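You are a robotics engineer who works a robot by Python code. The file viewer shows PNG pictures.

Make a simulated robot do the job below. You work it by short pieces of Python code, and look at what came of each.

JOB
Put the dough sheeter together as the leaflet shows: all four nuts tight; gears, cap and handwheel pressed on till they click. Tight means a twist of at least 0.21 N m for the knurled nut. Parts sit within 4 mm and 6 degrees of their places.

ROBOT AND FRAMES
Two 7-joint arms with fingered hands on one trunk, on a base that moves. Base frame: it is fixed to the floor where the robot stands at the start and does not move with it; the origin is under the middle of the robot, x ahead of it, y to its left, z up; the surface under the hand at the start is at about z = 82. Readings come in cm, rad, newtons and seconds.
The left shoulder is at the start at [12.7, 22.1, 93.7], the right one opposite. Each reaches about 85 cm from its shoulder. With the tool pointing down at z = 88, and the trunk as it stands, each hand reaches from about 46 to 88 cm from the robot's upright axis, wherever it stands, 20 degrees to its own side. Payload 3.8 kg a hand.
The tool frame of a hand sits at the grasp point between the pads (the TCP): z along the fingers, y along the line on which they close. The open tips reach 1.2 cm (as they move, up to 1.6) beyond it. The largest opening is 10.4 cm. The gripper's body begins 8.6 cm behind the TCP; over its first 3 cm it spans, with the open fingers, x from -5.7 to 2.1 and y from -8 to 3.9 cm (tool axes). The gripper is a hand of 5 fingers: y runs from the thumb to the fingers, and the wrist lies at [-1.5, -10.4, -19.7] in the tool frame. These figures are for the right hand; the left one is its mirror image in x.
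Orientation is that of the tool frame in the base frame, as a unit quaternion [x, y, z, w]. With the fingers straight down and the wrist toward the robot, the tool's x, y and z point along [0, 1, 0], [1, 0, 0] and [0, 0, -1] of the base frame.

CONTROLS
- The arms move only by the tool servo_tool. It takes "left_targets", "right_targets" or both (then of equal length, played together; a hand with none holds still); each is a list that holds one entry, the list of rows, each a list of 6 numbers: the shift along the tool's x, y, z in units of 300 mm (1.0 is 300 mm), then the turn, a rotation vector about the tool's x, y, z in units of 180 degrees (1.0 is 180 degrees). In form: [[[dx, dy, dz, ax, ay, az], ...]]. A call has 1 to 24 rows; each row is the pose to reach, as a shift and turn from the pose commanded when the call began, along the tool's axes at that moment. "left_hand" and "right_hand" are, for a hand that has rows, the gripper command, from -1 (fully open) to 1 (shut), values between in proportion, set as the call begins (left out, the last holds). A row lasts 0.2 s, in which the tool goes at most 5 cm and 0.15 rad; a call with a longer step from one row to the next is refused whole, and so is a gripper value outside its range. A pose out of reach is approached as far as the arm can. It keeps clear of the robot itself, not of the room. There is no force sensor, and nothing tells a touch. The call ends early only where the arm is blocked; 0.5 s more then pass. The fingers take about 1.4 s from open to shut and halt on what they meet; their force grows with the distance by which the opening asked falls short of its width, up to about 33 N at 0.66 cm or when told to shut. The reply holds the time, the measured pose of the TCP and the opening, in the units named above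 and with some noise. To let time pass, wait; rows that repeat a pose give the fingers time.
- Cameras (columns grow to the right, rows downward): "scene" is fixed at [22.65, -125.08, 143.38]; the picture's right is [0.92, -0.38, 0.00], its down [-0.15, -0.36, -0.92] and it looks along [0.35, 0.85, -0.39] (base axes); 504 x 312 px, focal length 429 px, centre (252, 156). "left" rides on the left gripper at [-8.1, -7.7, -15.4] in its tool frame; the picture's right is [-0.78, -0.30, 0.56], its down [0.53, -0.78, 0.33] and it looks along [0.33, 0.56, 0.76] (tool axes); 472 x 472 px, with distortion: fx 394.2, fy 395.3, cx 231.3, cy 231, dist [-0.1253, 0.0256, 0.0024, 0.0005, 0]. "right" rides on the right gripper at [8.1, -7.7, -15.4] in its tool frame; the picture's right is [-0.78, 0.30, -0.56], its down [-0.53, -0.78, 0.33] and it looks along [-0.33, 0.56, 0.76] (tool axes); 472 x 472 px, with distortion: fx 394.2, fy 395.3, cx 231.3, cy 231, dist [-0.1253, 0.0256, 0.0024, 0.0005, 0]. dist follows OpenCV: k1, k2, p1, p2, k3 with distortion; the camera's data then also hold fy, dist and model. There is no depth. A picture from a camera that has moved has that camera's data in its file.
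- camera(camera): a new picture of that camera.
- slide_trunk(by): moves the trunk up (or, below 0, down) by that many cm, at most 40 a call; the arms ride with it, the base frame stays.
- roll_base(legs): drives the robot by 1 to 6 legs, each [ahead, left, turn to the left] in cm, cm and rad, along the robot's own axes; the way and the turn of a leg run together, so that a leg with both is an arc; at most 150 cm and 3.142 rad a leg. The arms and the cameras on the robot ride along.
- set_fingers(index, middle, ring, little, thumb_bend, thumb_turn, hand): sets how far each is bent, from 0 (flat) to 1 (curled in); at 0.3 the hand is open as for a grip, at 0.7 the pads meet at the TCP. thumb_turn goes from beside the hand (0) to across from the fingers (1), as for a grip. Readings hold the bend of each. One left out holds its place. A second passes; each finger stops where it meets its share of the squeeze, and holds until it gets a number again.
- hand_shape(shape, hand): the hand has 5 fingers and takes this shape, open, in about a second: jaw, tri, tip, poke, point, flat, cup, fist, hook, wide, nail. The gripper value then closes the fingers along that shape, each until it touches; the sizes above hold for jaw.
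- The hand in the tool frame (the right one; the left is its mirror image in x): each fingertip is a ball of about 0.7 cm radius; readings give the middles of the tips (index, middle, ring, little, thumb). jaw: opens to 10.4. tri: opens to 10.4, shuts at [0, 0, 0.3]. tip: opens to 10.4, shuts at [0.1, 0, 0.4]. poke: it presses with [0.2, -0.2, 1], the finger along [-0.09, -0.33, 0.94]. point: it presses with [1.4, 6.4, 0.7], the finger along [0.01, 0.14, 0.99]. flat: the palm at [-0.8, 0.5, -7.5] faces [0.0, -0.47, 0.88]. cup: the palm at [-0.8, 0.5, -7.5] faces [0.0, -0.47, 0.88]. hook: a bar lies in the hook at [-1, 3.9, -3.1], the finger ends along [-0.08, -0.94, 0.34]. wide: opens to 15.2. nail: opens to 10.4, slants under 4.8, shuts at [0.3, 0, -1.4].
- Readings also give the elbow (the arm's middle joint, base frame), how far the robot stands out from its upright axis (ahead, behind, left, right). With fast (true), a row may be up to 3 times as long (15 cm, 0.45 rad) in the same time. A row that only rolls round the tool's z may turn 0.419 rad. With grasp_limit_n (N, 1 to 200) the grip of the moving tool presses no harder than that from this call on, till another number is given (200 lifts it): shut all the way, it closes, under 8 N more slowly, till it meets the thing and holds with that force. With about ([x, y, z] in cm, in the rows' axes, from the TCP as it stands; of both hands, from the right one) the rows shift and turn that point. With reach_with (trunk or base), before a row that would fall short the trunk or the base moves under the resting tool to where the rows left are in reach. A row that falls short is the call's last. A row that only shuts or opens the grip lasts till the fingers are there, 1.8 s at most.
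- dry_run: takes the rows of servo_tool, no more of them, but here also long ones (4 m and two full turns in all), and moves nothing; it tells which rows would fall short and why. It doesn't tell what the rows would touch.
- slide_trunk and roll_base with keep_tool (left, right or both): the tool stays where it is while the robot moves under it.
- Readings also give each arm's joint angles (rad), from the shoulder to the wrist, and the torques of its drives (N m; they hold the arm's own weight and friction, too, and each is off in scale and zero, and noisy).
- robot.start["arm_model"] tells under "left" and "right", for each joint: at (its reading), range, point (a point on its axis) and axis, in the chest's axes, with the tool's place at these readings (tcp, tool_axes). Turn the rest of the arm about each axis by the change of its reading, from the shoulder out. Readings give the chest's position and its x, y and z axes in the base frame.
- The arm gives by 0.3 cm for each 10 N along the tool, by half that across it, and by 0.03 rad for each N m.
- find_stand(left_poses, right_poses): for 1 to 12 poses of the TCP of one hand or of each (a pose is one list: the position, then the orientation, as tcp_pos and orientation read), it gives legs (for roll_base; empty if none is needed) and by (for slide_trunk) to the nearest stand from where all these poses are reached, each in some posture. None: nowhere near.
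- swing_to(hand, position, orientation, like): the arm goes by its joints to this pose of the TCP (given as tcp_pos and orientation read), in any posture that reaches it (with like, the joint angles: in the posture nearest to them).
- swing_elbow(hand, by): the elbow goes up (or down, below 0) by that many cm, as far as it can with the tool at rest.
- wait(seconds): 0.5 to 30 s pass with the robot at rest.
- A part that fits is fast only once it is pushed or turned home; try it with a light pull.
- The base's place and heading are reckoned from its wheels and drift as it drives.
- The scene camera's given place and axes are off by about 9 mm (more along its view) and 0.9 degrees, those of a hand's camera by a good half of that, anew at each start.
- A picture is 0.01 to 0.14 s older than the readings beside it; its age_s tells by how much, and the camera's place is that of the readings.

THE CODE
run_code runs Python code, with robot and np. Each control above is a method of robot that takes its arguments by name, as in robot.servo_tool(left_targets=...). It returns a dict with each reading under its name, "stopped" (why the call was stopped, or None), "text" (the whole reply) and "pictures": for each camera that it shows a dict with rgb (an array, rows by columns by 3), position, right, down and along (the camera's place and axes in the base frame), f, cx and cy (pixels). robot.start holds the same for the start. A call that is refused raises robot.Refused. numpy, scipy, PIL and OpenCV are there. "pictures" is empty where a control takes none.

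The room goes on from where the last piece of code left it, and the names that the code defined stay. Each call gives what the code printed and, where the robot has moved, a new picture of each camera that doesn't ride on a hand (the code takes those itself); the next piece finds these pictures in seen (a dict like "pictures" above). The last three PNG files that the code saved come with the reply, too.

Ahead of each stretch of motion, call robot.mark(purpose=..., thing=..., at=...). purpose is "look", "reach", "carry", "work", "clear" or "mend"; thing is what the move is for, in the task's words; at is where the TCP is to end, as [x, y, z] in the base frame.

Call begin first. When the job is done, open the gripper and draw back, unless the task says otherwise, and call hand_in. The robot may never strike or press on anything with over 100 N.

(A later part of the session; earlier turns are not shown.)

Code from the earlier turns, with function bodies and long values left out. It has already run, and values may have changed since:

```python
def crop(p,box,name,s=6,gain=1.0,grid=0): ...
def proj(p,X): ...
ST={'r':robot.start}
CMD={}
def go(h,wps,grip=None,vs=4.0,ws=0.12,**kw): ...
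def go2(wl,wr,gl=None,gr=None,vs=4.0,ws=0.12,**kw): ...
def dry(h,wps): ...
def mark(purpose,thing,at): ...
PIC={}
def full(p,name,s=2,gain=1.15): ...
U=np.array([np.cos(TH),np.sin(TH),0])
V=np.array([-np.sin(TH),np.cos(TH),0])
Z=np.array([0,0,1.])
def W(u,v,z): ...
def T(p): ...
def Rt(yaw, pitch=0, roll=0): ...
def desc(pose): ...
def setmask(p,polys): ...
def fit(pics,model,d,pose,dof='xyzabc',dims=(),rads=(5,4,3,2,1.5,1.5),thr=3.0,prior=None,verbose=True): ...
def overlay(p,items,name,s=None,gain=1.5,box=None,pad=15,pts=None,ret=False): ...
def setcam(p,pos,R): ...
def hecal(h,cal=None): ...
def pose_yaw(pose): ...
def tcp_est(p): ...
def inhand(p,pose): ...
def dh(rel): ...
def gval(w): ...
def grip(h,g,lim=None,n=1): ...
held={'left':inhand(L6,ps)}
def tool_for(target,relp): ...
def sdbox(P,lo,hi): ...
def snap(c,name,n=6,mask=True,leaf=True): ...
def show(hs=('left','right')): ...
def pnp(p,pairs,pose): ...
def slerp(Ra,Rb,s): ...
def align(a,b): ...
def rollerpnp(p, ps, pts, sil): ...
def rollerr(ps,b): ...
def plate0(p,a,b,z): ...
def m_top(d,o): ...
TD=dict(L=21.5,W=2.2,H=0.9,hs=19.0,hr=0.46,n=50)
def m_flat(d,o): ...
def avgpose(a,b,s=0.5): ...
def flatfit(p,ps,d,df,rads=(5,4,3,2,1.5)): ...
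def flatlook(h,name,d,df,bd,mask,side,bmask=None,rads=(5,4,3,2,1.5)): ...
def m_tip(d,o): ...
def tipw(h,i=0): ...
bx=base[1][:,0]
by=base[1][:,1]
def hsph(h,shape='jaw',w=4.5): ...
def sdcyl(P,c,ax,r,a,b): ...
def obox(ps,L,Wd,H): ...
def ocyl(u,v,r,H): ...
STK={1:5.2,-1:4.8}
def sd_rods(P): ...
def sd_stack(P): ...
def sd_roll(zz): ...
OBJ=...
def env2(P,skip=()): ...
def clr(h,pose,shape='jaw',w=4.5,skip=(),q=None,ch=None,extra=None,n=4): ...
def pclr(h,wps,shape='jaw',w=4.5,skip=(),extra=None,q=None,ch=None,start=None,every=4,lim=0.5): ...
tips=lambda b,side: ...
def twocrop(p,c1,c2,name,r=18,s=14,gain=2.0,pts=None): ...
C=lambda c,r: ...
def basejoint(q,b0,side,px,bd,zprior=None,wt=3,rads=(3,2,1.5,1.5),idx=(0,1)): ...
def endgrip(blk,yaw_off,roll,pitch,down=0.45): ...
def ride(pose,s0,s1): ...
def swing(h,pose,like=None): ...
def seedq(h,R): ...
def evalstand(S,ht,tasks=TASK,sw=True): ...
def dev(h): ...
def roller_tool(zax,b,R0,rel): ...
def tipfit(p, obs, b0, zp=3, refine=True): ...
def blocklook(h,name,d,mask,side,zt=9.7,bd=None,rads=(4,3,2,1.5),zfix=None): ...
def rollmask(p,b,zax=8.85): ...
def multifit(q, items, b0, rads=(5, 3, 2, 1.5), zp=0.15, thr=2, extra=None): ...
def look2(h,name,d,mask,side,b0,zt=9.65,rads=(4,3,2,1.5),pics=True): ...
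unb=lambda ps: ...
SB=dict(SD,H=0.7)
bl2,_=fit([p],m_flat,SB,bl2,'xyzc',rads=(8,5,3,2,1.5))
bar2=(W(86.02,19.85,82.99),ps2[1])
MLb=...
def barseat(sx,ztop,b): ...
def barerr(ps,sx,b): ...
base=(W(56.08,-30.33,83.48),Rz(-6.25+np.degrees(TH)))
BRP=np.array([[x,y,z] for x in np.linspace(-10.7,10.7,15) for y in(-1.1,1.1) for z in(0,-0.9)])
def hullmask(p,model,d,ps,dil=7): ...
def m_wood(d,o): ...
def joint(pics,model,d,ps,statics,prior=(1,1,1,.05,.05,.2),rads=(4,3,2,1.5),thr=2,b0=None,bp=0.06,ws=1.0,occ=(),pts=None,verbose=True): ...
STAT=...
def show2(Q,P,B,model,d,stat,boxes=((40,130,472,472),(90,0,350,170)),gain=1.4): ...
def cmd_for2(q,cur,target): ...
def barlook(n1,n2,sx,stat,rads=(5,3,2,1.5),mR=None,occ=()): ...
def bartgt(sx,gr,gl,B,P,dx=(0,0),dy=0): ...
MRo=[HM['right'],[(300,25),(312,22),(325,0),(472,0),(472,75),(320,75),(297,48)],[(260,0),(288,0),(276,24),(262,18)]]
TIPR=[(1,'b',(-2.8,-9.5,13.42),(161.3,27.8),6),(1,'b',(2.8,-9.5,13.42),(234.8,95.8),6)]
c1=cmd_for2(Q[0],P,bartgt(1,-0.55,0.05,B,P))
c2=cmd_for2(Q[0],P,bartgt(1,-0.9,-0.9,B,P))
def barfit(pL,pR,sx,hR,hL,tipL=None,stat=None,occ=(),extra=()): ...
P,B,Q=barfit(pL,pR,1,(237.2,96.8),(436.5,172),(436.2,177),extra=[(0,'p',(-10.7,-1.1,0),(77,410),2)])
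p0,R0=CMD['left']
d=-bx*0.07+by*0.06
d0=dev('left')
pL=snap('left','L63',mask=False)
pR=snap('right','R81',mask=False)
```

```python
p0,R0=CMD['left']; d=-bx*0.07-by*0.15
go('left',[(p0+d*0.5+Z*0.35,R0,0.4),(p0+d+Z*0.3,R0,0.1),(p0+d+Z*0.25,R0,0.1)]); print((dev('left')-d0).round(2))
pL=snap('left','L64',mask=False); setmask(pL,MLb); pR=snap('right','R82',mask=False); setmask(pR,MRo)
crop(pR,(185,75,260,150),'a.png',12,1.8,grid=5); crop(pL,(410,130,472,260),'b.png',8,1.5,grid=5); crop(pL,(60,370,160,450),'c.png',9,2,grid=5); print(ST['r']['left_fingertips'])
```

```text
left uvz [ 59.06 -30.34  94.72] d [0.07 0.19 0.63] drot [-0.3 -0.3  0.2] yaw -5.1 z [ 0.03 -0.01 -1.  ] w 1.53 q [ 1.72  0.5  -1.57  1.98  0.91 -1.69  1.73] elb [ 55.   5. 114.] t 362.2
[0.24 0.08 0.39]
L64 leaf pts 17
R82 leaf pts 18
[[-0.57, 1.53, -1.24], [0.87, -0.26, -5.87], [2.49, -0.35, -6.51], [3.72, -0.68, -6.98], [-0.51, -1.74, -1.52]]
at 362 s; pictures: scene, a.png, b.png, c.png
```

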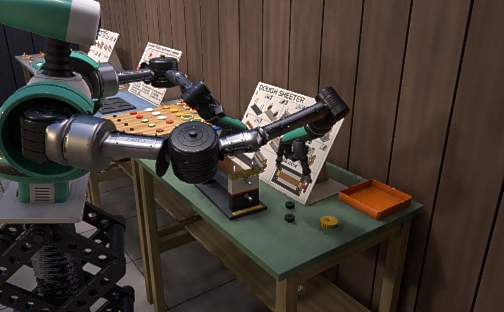

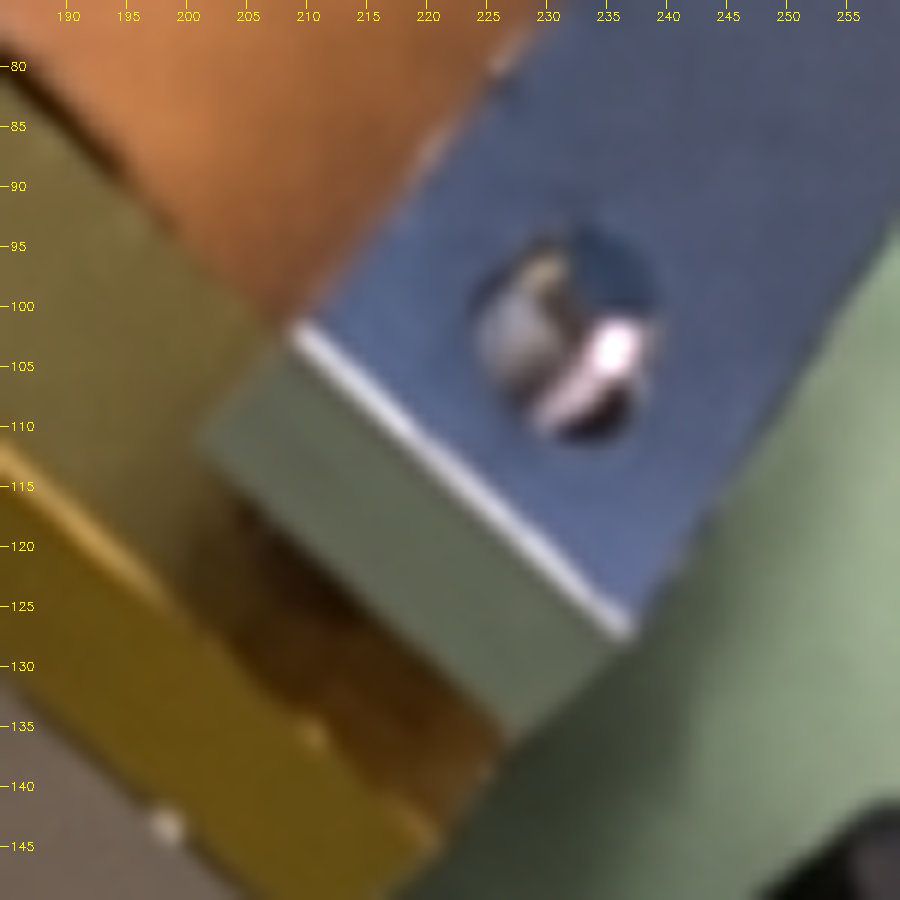

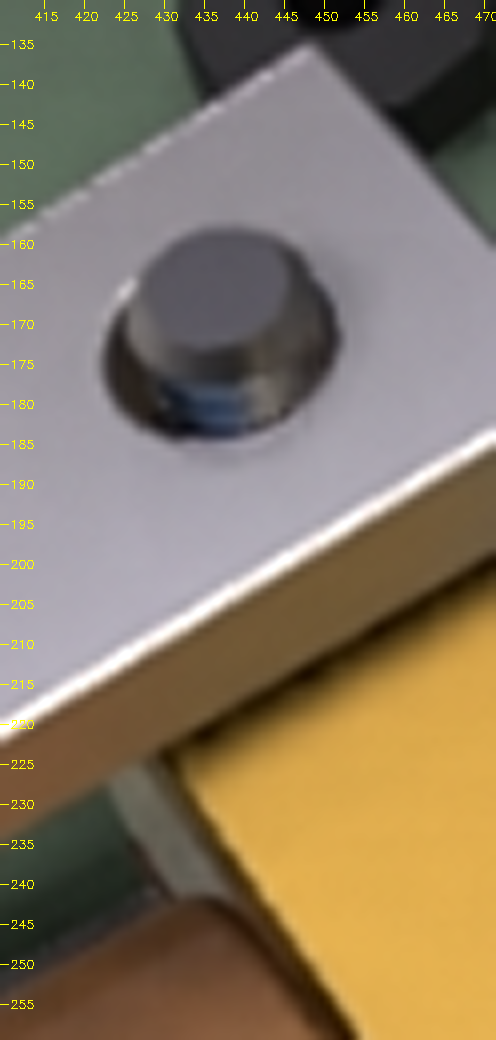

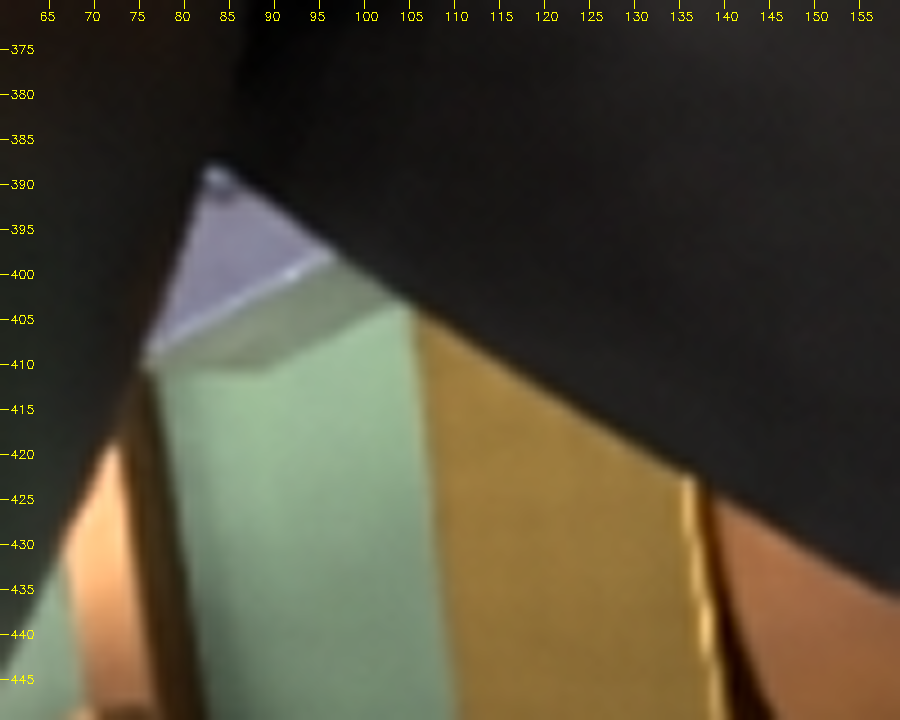

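```python
p0,R0=CMD['left']
go('left',[(p0+Z*0.42,R0,0.21),(p0+Z*0.42,R0,0.1)],quiet=True)
go('left',[(p0-Z*0.2,R0,0.16)]); print((dev('left')-d0).round(2))
pL=snap('left','L65',mask=False); setmask(pL,MLb); pR=snap('right','R83',mask=False); setmask(pR,MRo)
crop(pR,(185,75,260,150),'a.png',12,1.8,grid=5); crop(pL,(410,130,472,260),'b.png',8,1.5,grid=5); crop(pL,(60,370,160,450),'c.png',9,2,grid=5); print(ST['r']['left_fingertips'])
```

```text
left uvz [ 59.01 -30.31  93.97] d [0.02 0.22 0.08] drot [-0.1 -0.   0.1] yaw -5.1 z [ 0.02 -0.01 -1.  ] w 1.49 q [ 1.71  0.49 -1.57  1.99  0.9  -1.68  1.73] elb [ 55.   4. 114.] t 364.1
[ 0.19  0.12 -0.16]
L65 leaf pts 16
R83 leaf pts 18
[[-0.64, 1.42, -1.29], [0.87, -0.26, -5.87], [2.49, -0.35, -6.51], [3.72, -0.68, -6.98], [-0.52, -1.78, -1.4]]
at 364 s; pictures: scene, a.png, b.png, c.png
```

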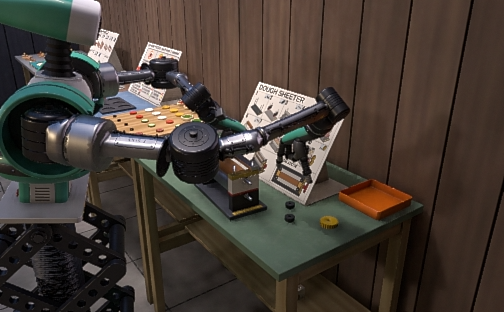

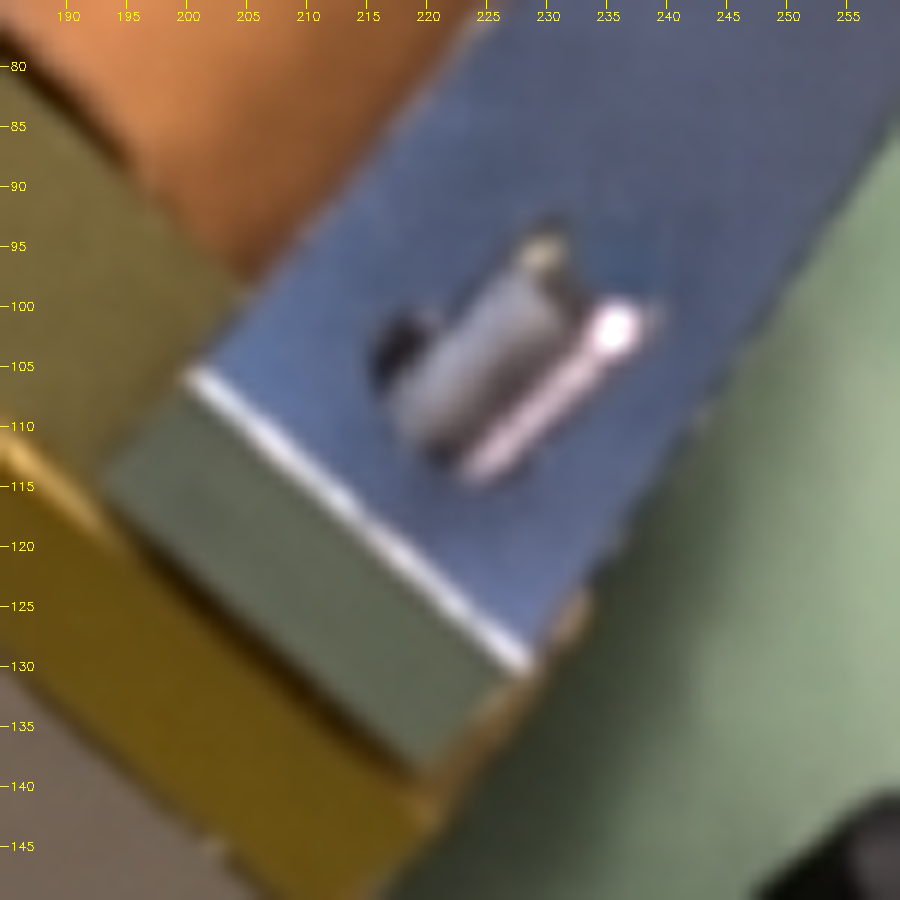

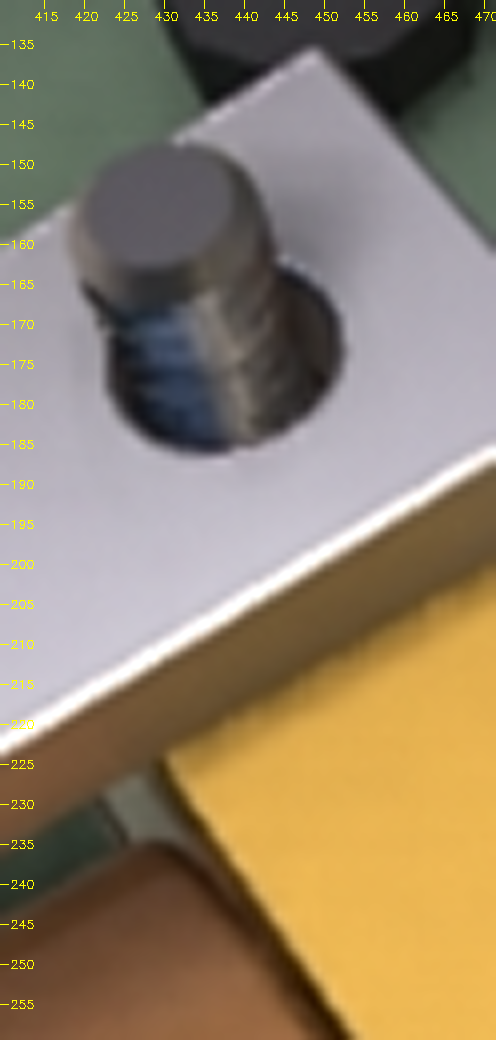

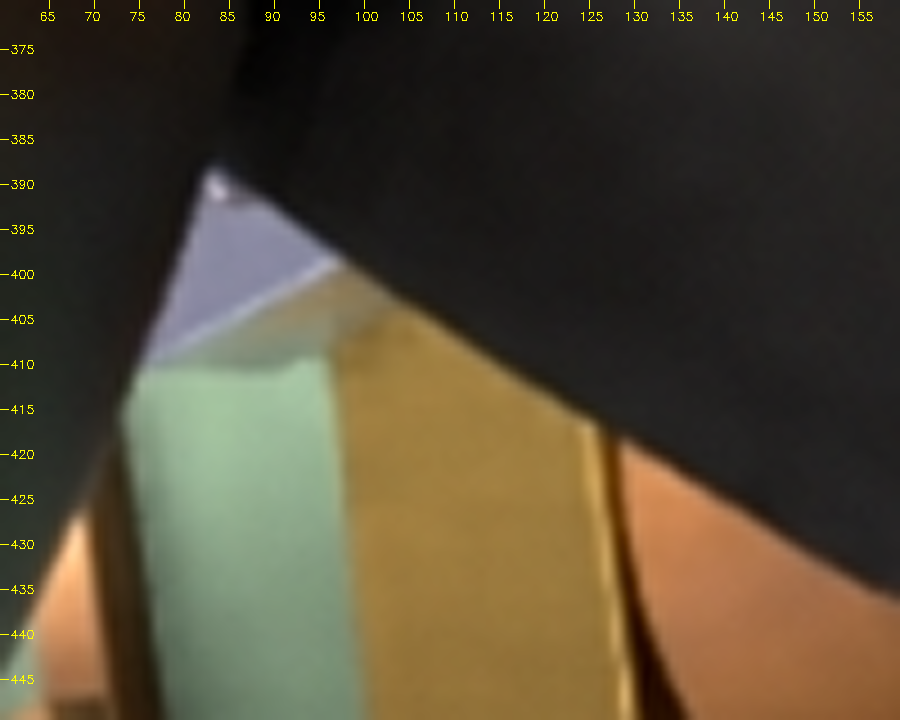

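```python
p0,R0=CMD['left']
go('left',[(p0-Z*0.18+by*0.05,R0,0.2)],quiet=True)
mark('clear','tie bar',p0+Z*5)
grip('left',gval(3.1),200)
pL=snap('left','L66',mask=False); pR=snap('right','R84',mask=False); full(pL,'a.png',2,1.3); crop(pR,(90,0,350,170),'b.png',4,1.6,grid=10)
OBJ['barB']=lambda P:sdbox((P-base[0])@base[1],(1.7,-10.7,10.75),(3.9,10.7,11.65))
Rk=Rt(pose_yaw(bar2)+90); pk=bar2[0]-Rk@[-0.25,0.05,0]; pk[2]=81.2
p0,R0=CMD['left']
wl=[(p0+Z*4.5,R0,2),(W(63,-8,100),Rt(25),4),(W(76,12,94),Rt(68),4),(pk+Z*5,Rk,3)]
q=pclr('left',wl+[(pk,Rk)],'nail',3.1,('table','bar2'),every=6); dry('left',wl+[(pk,Rk)])
```

```text
left uvz [ 58.99 -30.36  93.91] d [-0.    0.12  0.2 ] drot [-0.1 -0.   0.1] yaw -5.1 z [ 0.02 -0.01 -1.  ] w 3.2 q [ 1.71  0.49 -1.57  1.98  0.89 -1.68  1.73] elb [ 54.   5. 113.] t 366.1
[[-0.25, 2.28, -1.39], [0.89, -0.32, -4.85], [2.53, -0.59, -5.78], [3.58, -0.77, -6.39], [-0.22, -2.36, -1.59]] [0.7, 0.93, 0.97, 0.98, 0.5, 1.0]
L66 leaf pts 17
R84 leaf pts 18
[ 59.  -30.5  95.2] [(1.0, 'barB', 'tip'), (1.3, 'wood', 'tip'), (4.4, 'rods', 'curled')] e 0.000 jm 0.31
[ 61.3 -17.6  99.2] [(3.9, 'rods', 'tip'), (5.0, 'barB', 'tip'), (5.9, 'stack', 'tip')] e 0.000 jm 0.14
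[66.9 -2.  98.2] [(10.4, 'leaflet', 'finger'), (15.7, 'wheel', 'tip'), (15.8, 'wedge', 'tip')] e 0.000 jm 0.11
[74.7 10.  94.6] [(6.9, 'leaflet', 'cam'), (12.5, 'blue1', 'tip'), (12.5, 'wheel', 'tip')] e 0.000 jm 0.17
[85.8 19.8 86.2] [(4.2, 'blue2', 'tip'), (5.3, 'wall', 'cam'), (9.9, 'blue1', 'tip')] e 0.000 jm 0.40
[85.8 19.8 81.2] [(-0.1, 'blue2', 'finger'), (5.3, 'wall', 'cam'), (8.0, 'blue1', 'thumb')] e 0.000 jm 0.50
q [ 1.48  0.8  -1.57  0.66  0.97 -1.51  1.88]
every row is in reach
left
at 366 s; pictures: scene, a.png, b.png
```

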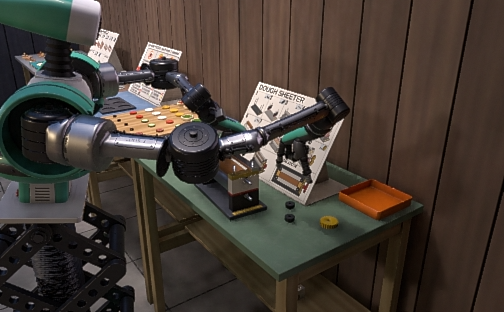

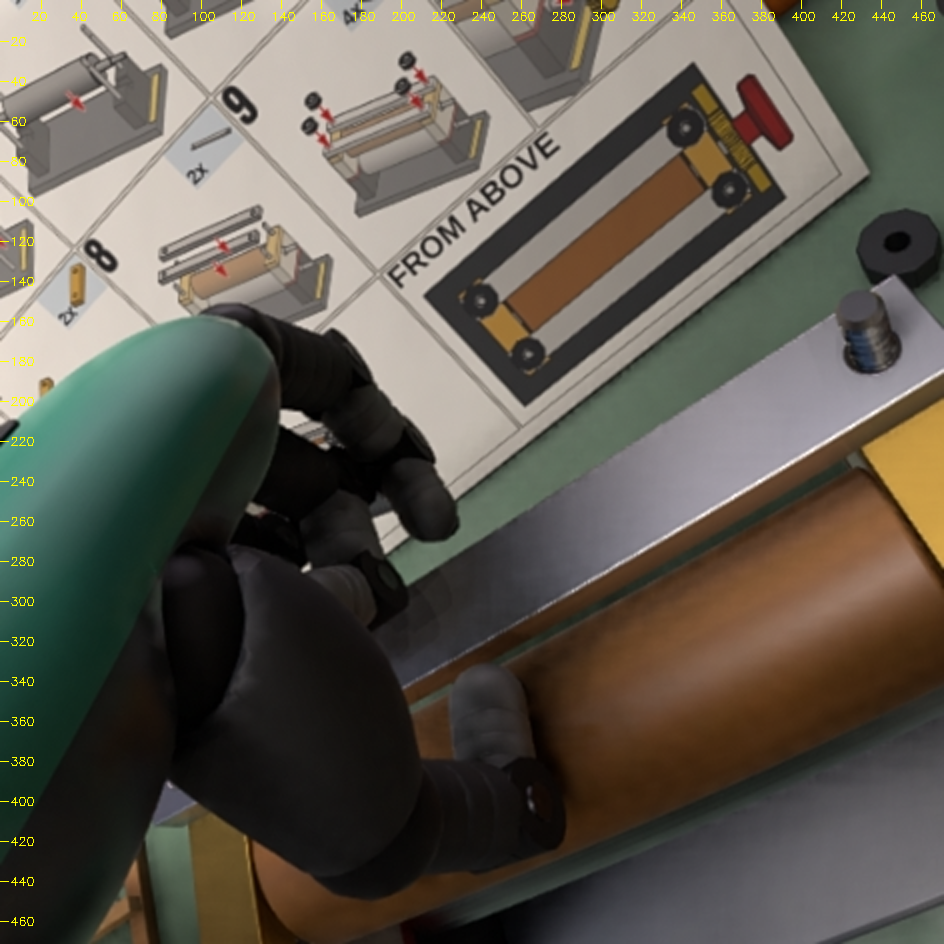

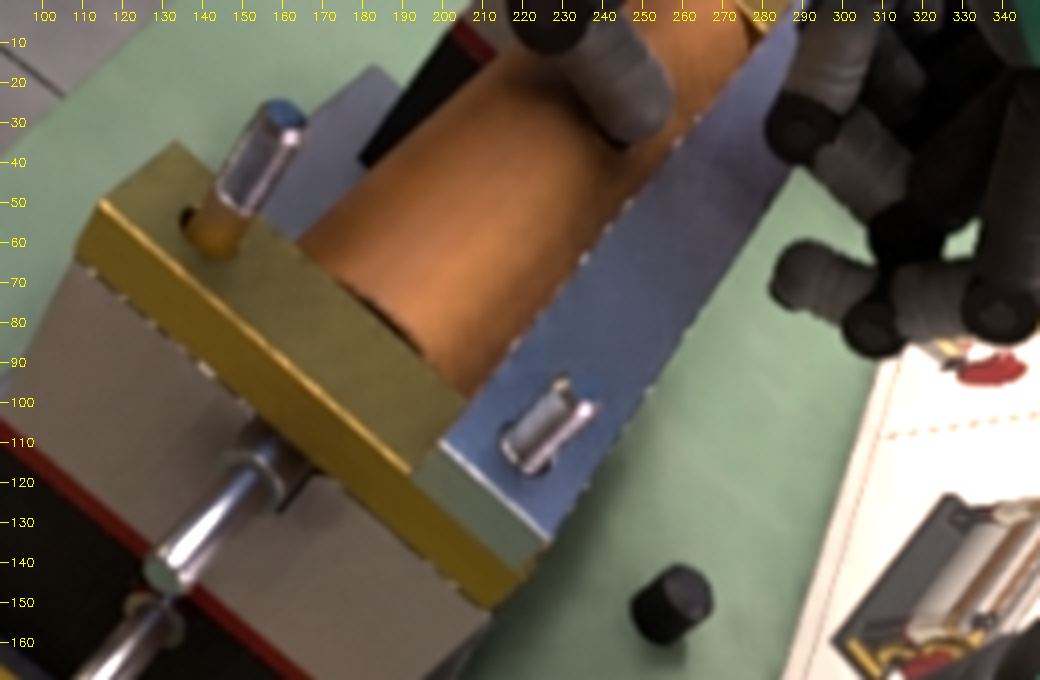

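```python
wr=[(W(57.5,-53,101),Rt(92,4),0.5)]
def campred(h,pose,pts):
    t,Rc=hecal(h); q=dict(PIC['R84' if h=='right' else 'L66']); setcam(q,pose[0]+pose[1]@t,pose[1]@Rc); return proj(q,np.array(pts)).round(0)
print(campred('right',wr[0],[tips(base,-1)[1],tips(base,-1)[0],base[0]+base[1]@[-2.8,0,15],tips(base,1)[1]])); dry('right',wr)
mark('reach','tie bar',pk)
go2(wl,wr)
p=snap('left','L67',mask=False); full(p,'a.png',2,1.3); print(ST['r']['left_fingertips'])
pR=snap('right','R85',mask=False); full(pR,'b.png',2,1.3)
```

```text
[[193. 119.]
 [251. 173.]
 [252.  54.]
 [272.  32.]]
every row is in reach
right 
left uvz [85.73 19.79 86.1 ] d [-0.04 -0.01 -0.1 ] drot [ 0.   0.  -0.1] yaw 89.4 z [ 0.  0. -1.] w 3.18 q [ 1.55  0.87 -1.52  0.78  0.93 -1.62  1.86] elb [ 52.  15. 111.] t 371.6
right uvz [ 57.74 -52.98 100.9 ] d [ 0.24  0.02 -0.1 ] drot [-0.3 -0.3 -0.2] yaw 91.8 z [ 0.    0.06 -1.  ] w 10.35 q [ 1.58  0.62 -1.08  1.01  1.98 -1.83 -1.44] elb [ 28. -60. 112.] t 371.6
L67 leaf pts 0
[[-0.25, 2.28, -1.39], [0.99, -0.41, -4.67], [2.53, -0.73, -5.61], [3.61, -0.81, -6.18], [-0.2, -2.28, -1.44]]
R85 leaf pts 12
at 372 s; pictures: scene, a.png, b.png
```

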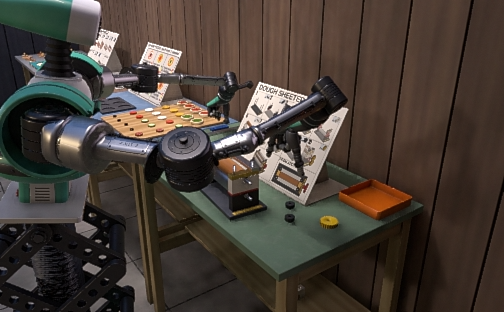

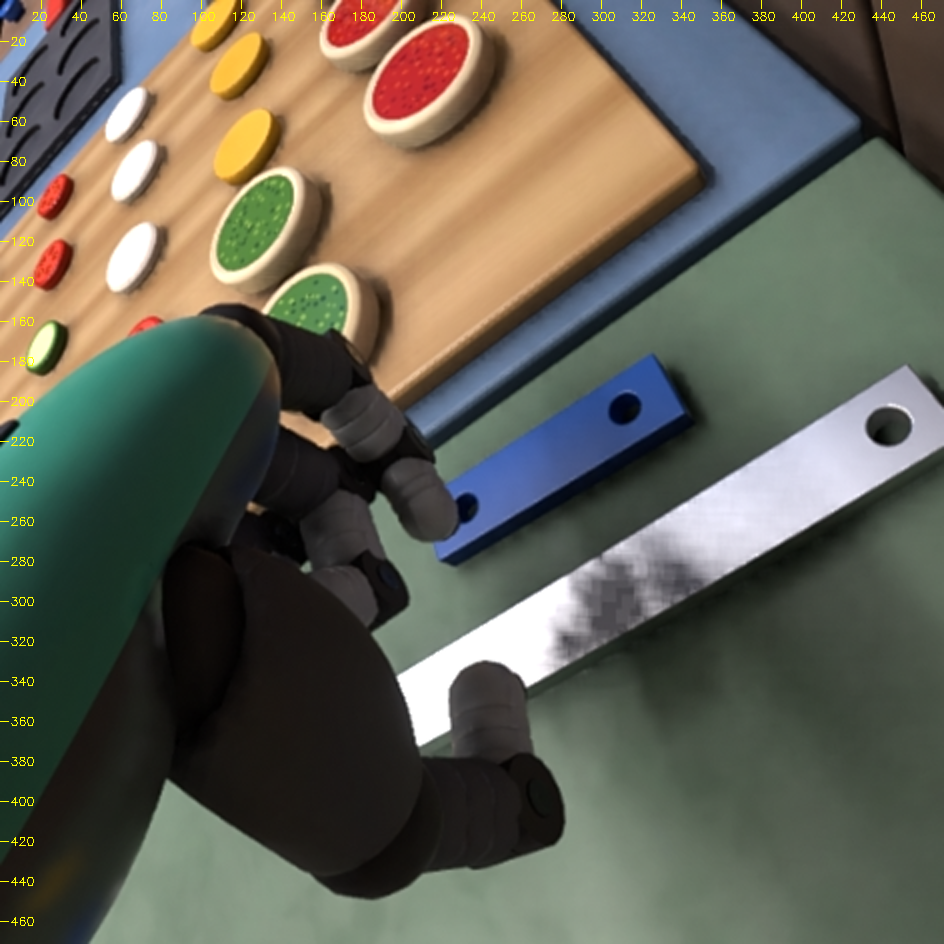

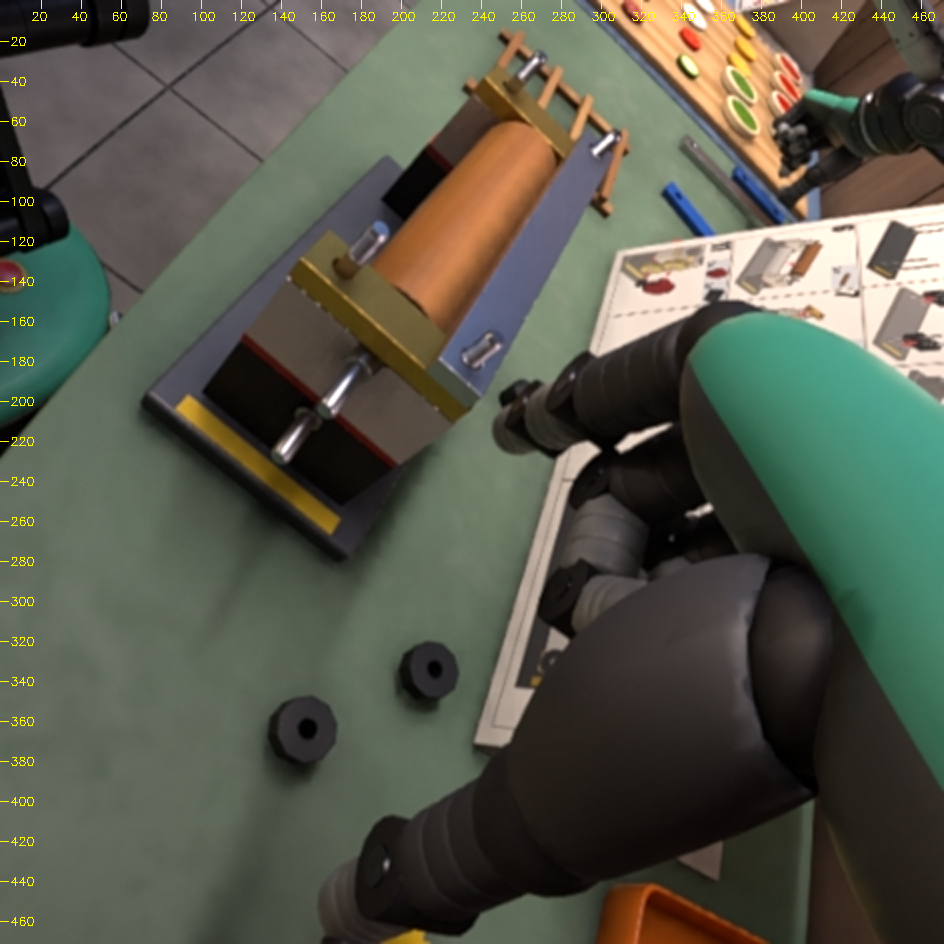

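```python
p=PIC['L67']; setmask(p,[[(0,212),(30,183),(105,150),(165,162),(205,205),(232,258),(222,272),(205,285),(206,303),(188,318),(205,345),(212,376),(223,376),(221,342),(240,328),(262,335),(268,376),(284,398),(280,428),(225,442),(180,452),(86,392),(45,472),(0,472)]])
r2,_=fit([p],m_top,TD,bar2,'xyc',rads=(5,3,2,1.5)); b_,_=fit([p],m_top,SB,bl2,'xyc',rads=(5,3,2,1.5))
t,R=tcp_est(p); offL=CMD['left'][0]-t; print(T(offL).round(2))
Rk=Rt(pose_yaw(r2)+90); pk=r2[0]-Rk@[-0.27,0.05,0]+offL*[1,1,0]; pk[2]=81.25
go('left',[(pk+Z*1.3,Rk,2),(pk,Rk,0.6)])
grip('left',1,12)
go('left',[(pk+Z*0.1,Rk,0.05),(pk+Z*1.7,Rk,0.55)])
print(ST['r']['left_fingertips'],ST['r']['left_bend'])
p=snap('left','L68',mask=False); setmask(p,MLb); t,R=tcp_est(p)
ps,_=fit([p],m_top,TD,(t+R@np.array([-0.27,-0.1,-1.5]),R@np.diag([-1,1,-1.])),'xyzabc',rads=(12,8,5,3,2,1.5),thr=2,prior=[1,1,.2,.03,.03,.2]); held['left']=inhand(p,ps); print(dh(held['left']))
overlay(p,[(m_top,TD,ps)],'a.png',gain=1.2,box=(40,60,472,472),s=2)
```

```text
uvz [86.1  20.09 82.99] yaw -0.83 zaxis [0. 0. 1.] {} n 88 med 0.10 sd [0.007 0.005 0.001]
uvz [87.73 24.64 82.88] yaw -3.21 zaxis [0. 0. 1.] {} n 92 med 0.11 sd [0.007 0.004 0.002]
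[-0.07 -0.12  0.01]
left uvz [85.88 19.88 81.73] d [ 0.12 -0.04  0.48] drot [ 0.5 -0.2  0.1] yaw 89.2 z [ 0.    0.01 -1.  ] w 3.19 q [ 1.46  0.8  -1.5   0.66  0.92 -1.52  1.87] elb [ 52.  14. 108.] t 373.0
left uvz [85.91 20.12 81.92] d [0.15 0.2  0.67] drot [ 0.3 -0.3  0.3] yaw 89.5 z [ 0.01  0.   -1.  ] w 1.89 q [ 1.46  0.8  -1.5   0.66  0.92 -1.52  1.87] elb [ 53.  14. 108.] t 375.1
[[-0.33, 1.56, -1.53], [0.86, -0.25, -5.41], [2.58, -0.73, -6.24], [3.59, -0.7, -6.78], [-0.24, -1.7, -1.58]] [0.73, 0.98, 0.99, 1.0, 0.5, 1.0]
left uvz [85.76 19.95 83.02] d [0.   0.03 0.07] drot [ 0.  -0.1  0.2] yaw 89.4 z [ 0. -0. -1.] w 1.64 q [ 1.52  0.84 -1.57  0.72  0.97 -1.55  1.88] elb [ 52.  15. 109.] t 377.3
[[-0.3, 1.52, -1.39], [0.89, -0.28, -5.9], [2.49, -0.45, -6.51], [3.7, -0.54, -6.94], [-0.31, -1.67, -1.36]] [0.73, 1.0, 1.0, 1.0, 0.5, 1.0]
L68 leaf pts 0
uvz [86.96 19.84 83.67] yaw 2.70 zaxis [0.103 0.277 0.955] {} n 62 med 0.33 sd [0.072 0.068 0.099 0.014 0.021 0.011]
pos [-1.07  0.07 -0.65] x [-0.99   0.062  0.123] z [-0.102  0.275 -0.956]
at 377 s; pictures: scene, a.png
```

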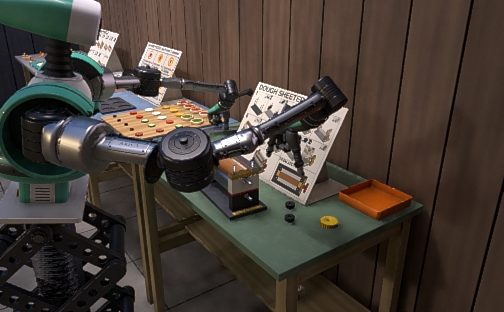

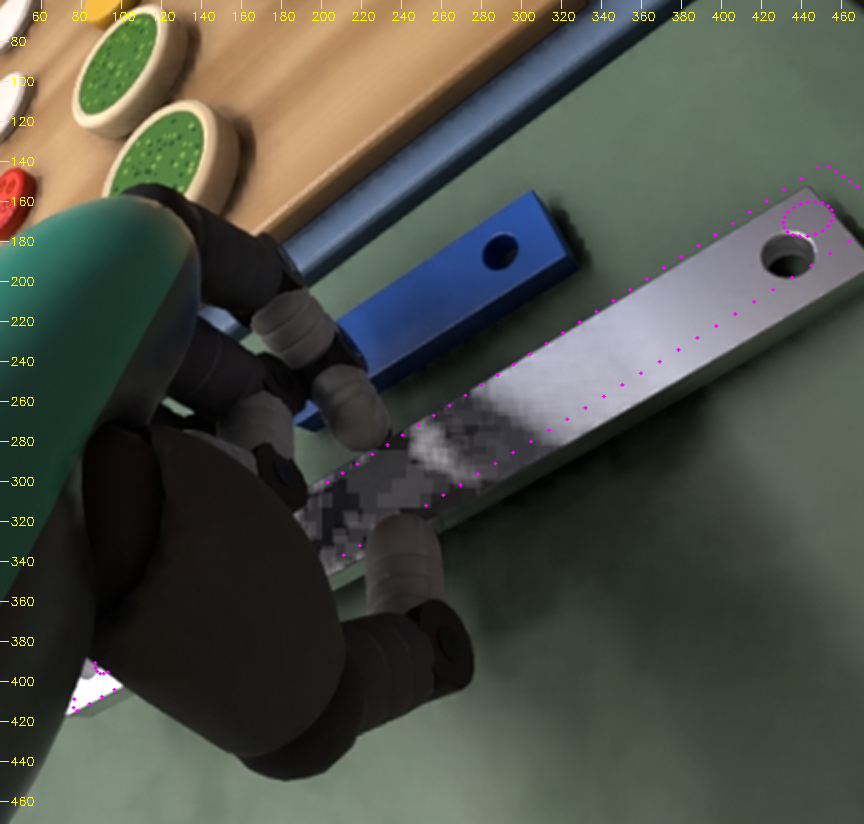

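```python
ps=pnp(p,[((10.68,1.07,0),(444,152)),((9.5,0,0),(433.5,186.5)),((-10.68,-1.07,0),(72.5,417.5))],(r2[0]+Z*0.8,r2[1])); print(desc(ps))
ps,_=fit([p],m_flat,TD,ps,'xyzabc',rads=(6,4,3,2,1.5),thr=2,prior=[1,1,1,.03,.03,.2]); held['left']=inhand(p,ps); print(dh(held['left']),[T(ps[0]+ps[1][:,0]*s).round(2) for s in(-10.7,10.7)])
overlay(p,[(m_flat,TD,ps)],'a.png',gain=1.2,box=(40,60,472,472),s=2); crop(p,(170,220,300,380),'b.png',6,2.2,grid=10)
b_,_=fit([p],m_top,SB,b_,'xyc',rads=(5,3,2,1.5))
```

```text
pnp res 0.0
uvz [86.06 19.61 83.87] yaw -0.33 zaxis [0.072 0.037 0.997]
uvz [86.02 19.52 84.09] yaw -0.22 zaxis [0.083 0.003 0.997] {} n 236 med 0.13 sd [0.01  0.01  0.022 0.004 0.004 0.001]
pos [-0.14 -0.26 -1.08] x [-0.996  0.011  0.086] z [-0.086  0.001 -0.996] [array([75.36, 19.56, 84.97]), array([96.68, 19.48, 83.2 ])]
uvz [87.79 24.61 82.88] yaw -2.62 zaxis [0. 0. 1.] {} n 16 med 0.18 sd [0.01  0.07  0.024]
at 377 s; pictures: a.png, b.png
```

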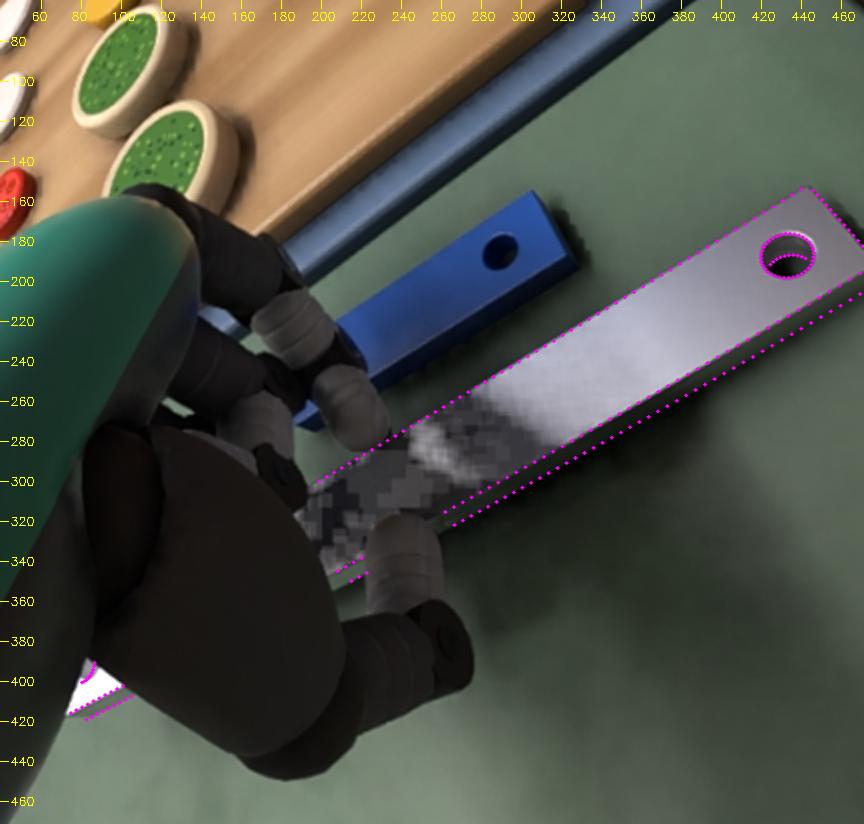

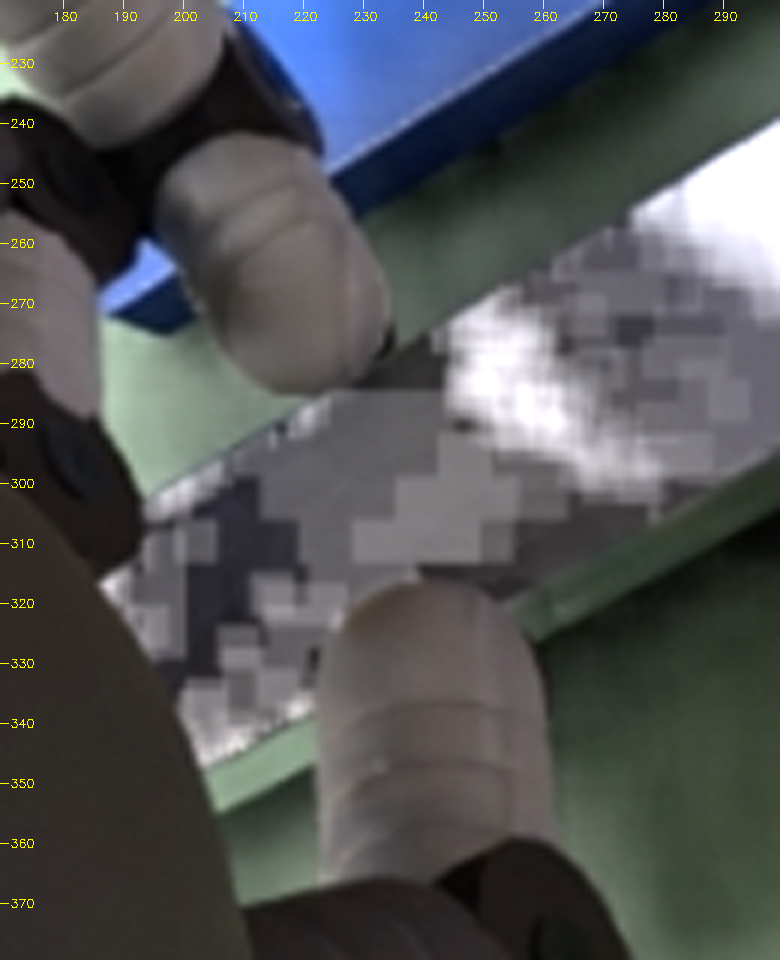

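```python
p0,R0=CMD['left']; mark('mend','tie bar',p0-V*2-Z*1.6)
go('left',[(p0+Z*0.3-V*0.5,R0,0.3),(p0-V*1.8,R0,0.4),(p0-V*2.0-Z*1.15,R0,0.35)])
grip('left',gval(3.3),200)
p=snap('left','L69',mask=False); setmask(p,PIC['L67']['mask'] is None or [[(0,212),(30,183),(105,150),(165,162),(205,205),(232,258),(222,272),(205,285),(206,303),(188,318),(205,345),(212,376),(223,376),(221,342),(240,328),(262,335),(268,376),(284,398),(280,428),(225,442),(180,452),(112,410),(85,387),(74,415),(45,472),(0,472)]])
r3,_=fit([p],m_top,TD,(r2[0]-V*2.1,r2[1]),'xyc',rads=(12,8,5,3,2,1.5)); overlay(p,[(m_top,TD,r3)],'a.png',gain=1.2,box=(40,60,472,472),s=2); print(dh(inhand(p,r3)))
```

```text
left uvz [85.82 18.07 82.13] d [0.06 0.15 0.33] drot [-0.1 -0.1  0.2] yaw 89.4 z [ 0. -0. -1.] w 1.63 q [ 1.5   0.79 -1.56  0.7   0.96 -1.55  1.91] elb [ 52.  13. 109.] t 379.6
left uvz [85.86 18.03 81.96] d [0.1  0.11 0.16] drot [ 0.  -0.1  0.2] yaw 89.4 z [ 0. -0. -1.] w 3.29 q [ 1.5   0.79 -1.56  0.7   0.96 -1.55  1.91] elb [ 52.  13. 109.] t 381.1
[[-0.19, 2.42, -1.46], [0.9, -0.37, -4.8], [2.43, -0.7, -5.68], [3.74, -0.79, -6.29], [-0.13, -2.52, -1.47]] [0.69, 0.93, 0.96, 0.97, 0.5, 1.0]
L69 leaf pts 0
uvz [86.02 17.9  82.99] yaw -0.22 zaxis [0. 0. 1.] {} n 97 med 0.17 sd [0.006 0.005 0.001]
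pos [-0.17 -0.11 -1.02] x [-1.     0.008  0.001] z [-0.001 -0.003 -1.   ]
at 381 s; pictures: scene, a.png
```

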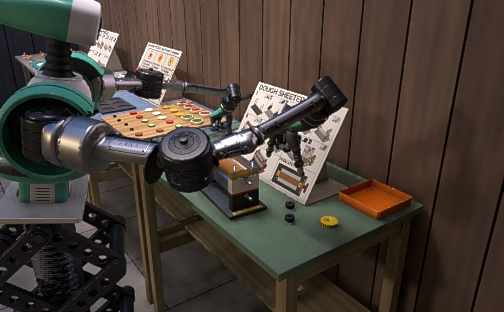

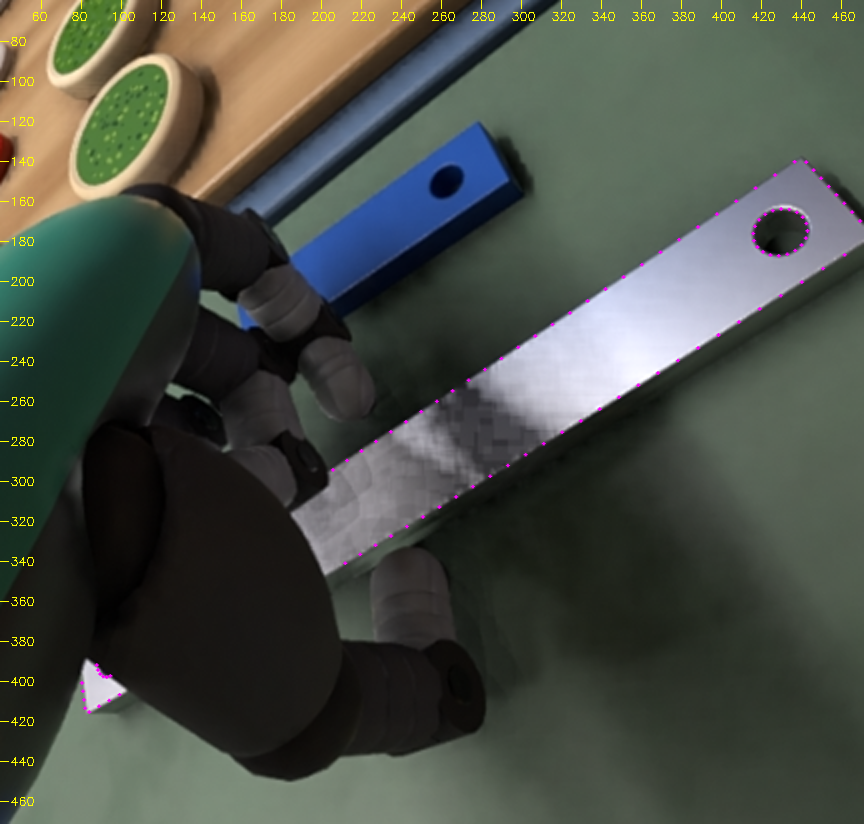

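```python
show(['left'])
p0,R0=CMD['left']; pk=p0+R0@np.array([0.08,-0.05,0]); pk[2]=81.15; Rk=R0
go('left',[(pk,Rk,0.35)])
grip('left',1,18)
go('left',[(pk+Z*0.1,Rk,0.05),(pk+Z*1.9,Rk,0.6)])
print(ST['r']['left_fingertips'],ST['r']['left_bend'])
p=snap('left','L70',mask=False); setmask(p,MLb); t,R=tcp_est(p)
ps,_=fit([p],m_flat,TD,(t+R@np.array([-0.27,-0.1,-1.5]),R@np.diag([-1,1,-1.])),'xyzabc',rads=(12,8,5,3,2,1.5),thr=2,prior=[1,1,.3,.03,.03,.2]); print(dh(inhand(p,ps)),[T(ps[0]+ps[1][:,0]*s).round(2) for s in(-10.7,10.7)])
overlay(p,[(m_flat,TD,ps)],'a.png',gain=1.2,box=(40,60,472,472),s=2)
```

```text
left uvz [85.86 18.03 81.96] d [0.1  0.11 0.16] drot [ 0.  -0.1  0.2] yaw 89.4 z [ 0. -0. -1.] w 3.29 q [ 1.5   0.79 -1.56  0.7   0.96 -1.55  1.91] elb [ 52.  13. 109.] t 381.1
left uvz [85.65 18.04 81.29] d [-0.03  0.16  0.14] drot [ 0.  -0.1  0.2] yaw 89.4 z [ 0. -0. -1.] w 3.31 q [ 1.48  0.79 -1.56  0.71  0.96 -1.54  1.92] elb [ 52.  14. 108.] t 381.9
left uvz [85.7  17.97 81.43] d [0.02 0.1  0.28] drot [ 0.  -0.1  0.2] yaw 89.4 z [ 0. -0. -1.] w 1.62 q [ 1.48  0.79 -1.56  0.71  0.96 -1.54  1.92] elb [ 52.  14. 108.] t 383.4
[[-0.51, 1.48, -1.17], [0.86, -0.29, -5.25], [2.38, -0.64, -6.18], [3.54, -0.74, -6.51], [-0.39, -1.8, -1.55]] [0.73, 0.97, 0.99, 1.0, 0.5, 1.0]
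left uvz [85.75 18.07 83.22] d [0.07 0.19 0.17] drot [ 0.  -0.1  0.2] yaw 89.4 z [ 0. -0. -1.] w 1.5 q [ 1.51  0.82 -1.54  0.76  0.95 -1.58  1.91] elb [ 52.  14. 109.] t 384.9
[[-0.33, 1.6, -1.26], [0.82, -0.2, -5.82], [2.52, -0.5, -6.47], [3.71, -0.59, -6.89], [-0.28, -1.72, -1.35]] [0.73, 1.0, 1.0, 1.0, 0.5, 1.0]
L70 leaf pts 0
uvz [86.08 17.81 84.86] yaw 1.72 zaxis [-0.003  0.049  0.999] {} n 247 med 0.14 sd [0.008 0.009 0.014 0.004 0.002 0.001]
pos [-0.34 -0.22 -1.65] x [-0.999  0.041  0.   ] z [ 0.001  0.043 -0.999] [array([75.38, 17.49, 84.85]), array([96.77, 18.13, 84.87])]
at 385 s; pictures: scene, a.png
```

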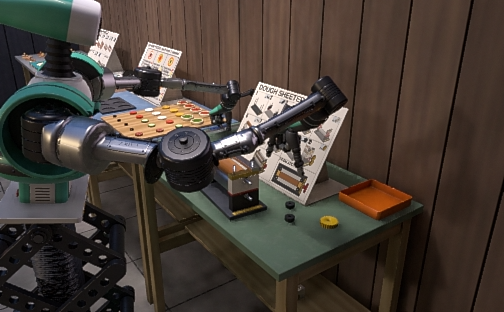

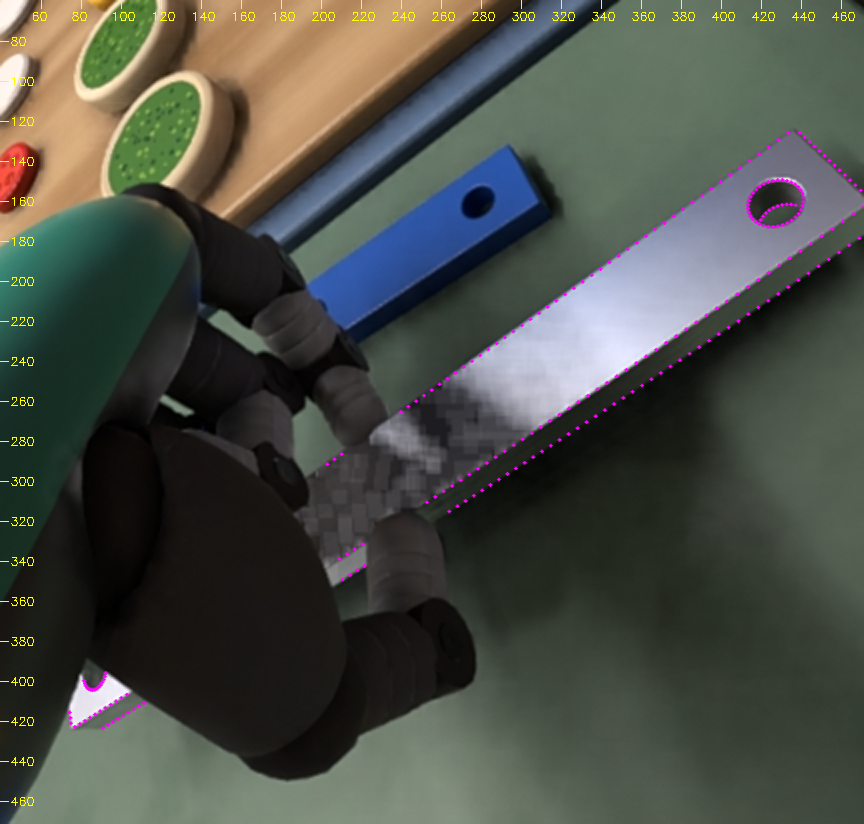

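```python
import inspect
print(p is PIC['L70'], desc(ps))
held['left']=inhand(p,ps); print(dh(held['left']))
OBJ.pop('bar2',None)
print(BRP.min(0),BRP.max(0))
tg=tool_for(barseat(-1,13.42+0.88+2.3,base),held['left']); print(desc(tg))
p0,R0=CMD['left']
wp=[(p0+Z*4-U*1.5,R0,1.5),(W(71.5,11,95),Rt(70),3),(W(61,-6,100),Rt(32),3.5),(tg[0]+Z*1.2+V*6,slerp(Rt(35),tg[1],.85),3.5),(tg[0],tg[1],2)]
q=pclr('left',wp,'nail',2.0,extra=BRP)
print(STK if not callable(STK) else '')
```

```text
True uvz [86.08 17.81 84.86] yaw 1.72 zaxis [-0.003  0.049  0.999]
pos [-0.34 -0.22 -1.65] x [-0.999  0.041  0.   ] z [ 0.001  0.043 -0.999]
[-10.7  -1.1  -0.9] [10.7  1.1  0. ]
uvz [ 53.63 -29.73  98.44] yaw 81.40 zaxis [ 0.043 -0.005 -0.999]
[85.2 17.9 84.4] [(2.3, 'table', 'part'), (3.6, 'blue2', 'finger'), (5.1, 'wall', 'part')] e 0.000 jm 0.39
[80.  15.6 89.7] [(7.6, 'table', 'part'), (8.3, 'blue1', 'part'), (9.1, 'gearB', 'part')] e 0.000 jm 0.22
[71.5 11.  95. ] [(9.4, 'leaflet', 'cam'), (11.3, 'wheel', 'part'), (12.2, 'blue1', 'part')] e 0.000 jm 0.07
[66.8  3.4 97.2] [(4.5, 'leaflet', 'part'), (10.9, 'wedge', 'part'), (12.7, 'wheel', 'part')] e 0.000 jm 0.04
[62.2 -4.1 99.4] [(9.8, 'leaflet', 'part'), (10.0, 'wedge', 'part'), (10.3, 'barB', 'part')] e 0.000 jm 0.01
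[ 58.2 -12.7  99.9] [(3.0, 'rods', 'part'), (4.7, 'barB', 'part'), (5.6, 'stack', 'part')] e 0.000 jm 0.02
[ 54.6 -21.5  99.7] [(2.8, 'rods', 'part'), (4.9, 'barB', 'part'), (5.2, 'wood', 'part')] e 0.000 jm 0.08
[ 53.6 -28.2  98.7] [(1.9, 'rods', 'part'), (4.4, 'wood', 'part'), (4.5, 'stack', 'part')] e 0.000 jm 0.17
[ 53.6 -29.7  98.4] [(1.5, 'rods', 'part'), (4.1, 'wood', 'part'), (4.2, 'stack', 'part')] e 0.000 jm 0.19
q [ 1.77  0.47 -1.49  2.14  0.99 -1.82  1.77]
{1: 10.75, -1: 10.75}
at 385 s; pictures: none, as the robot has not moved
```

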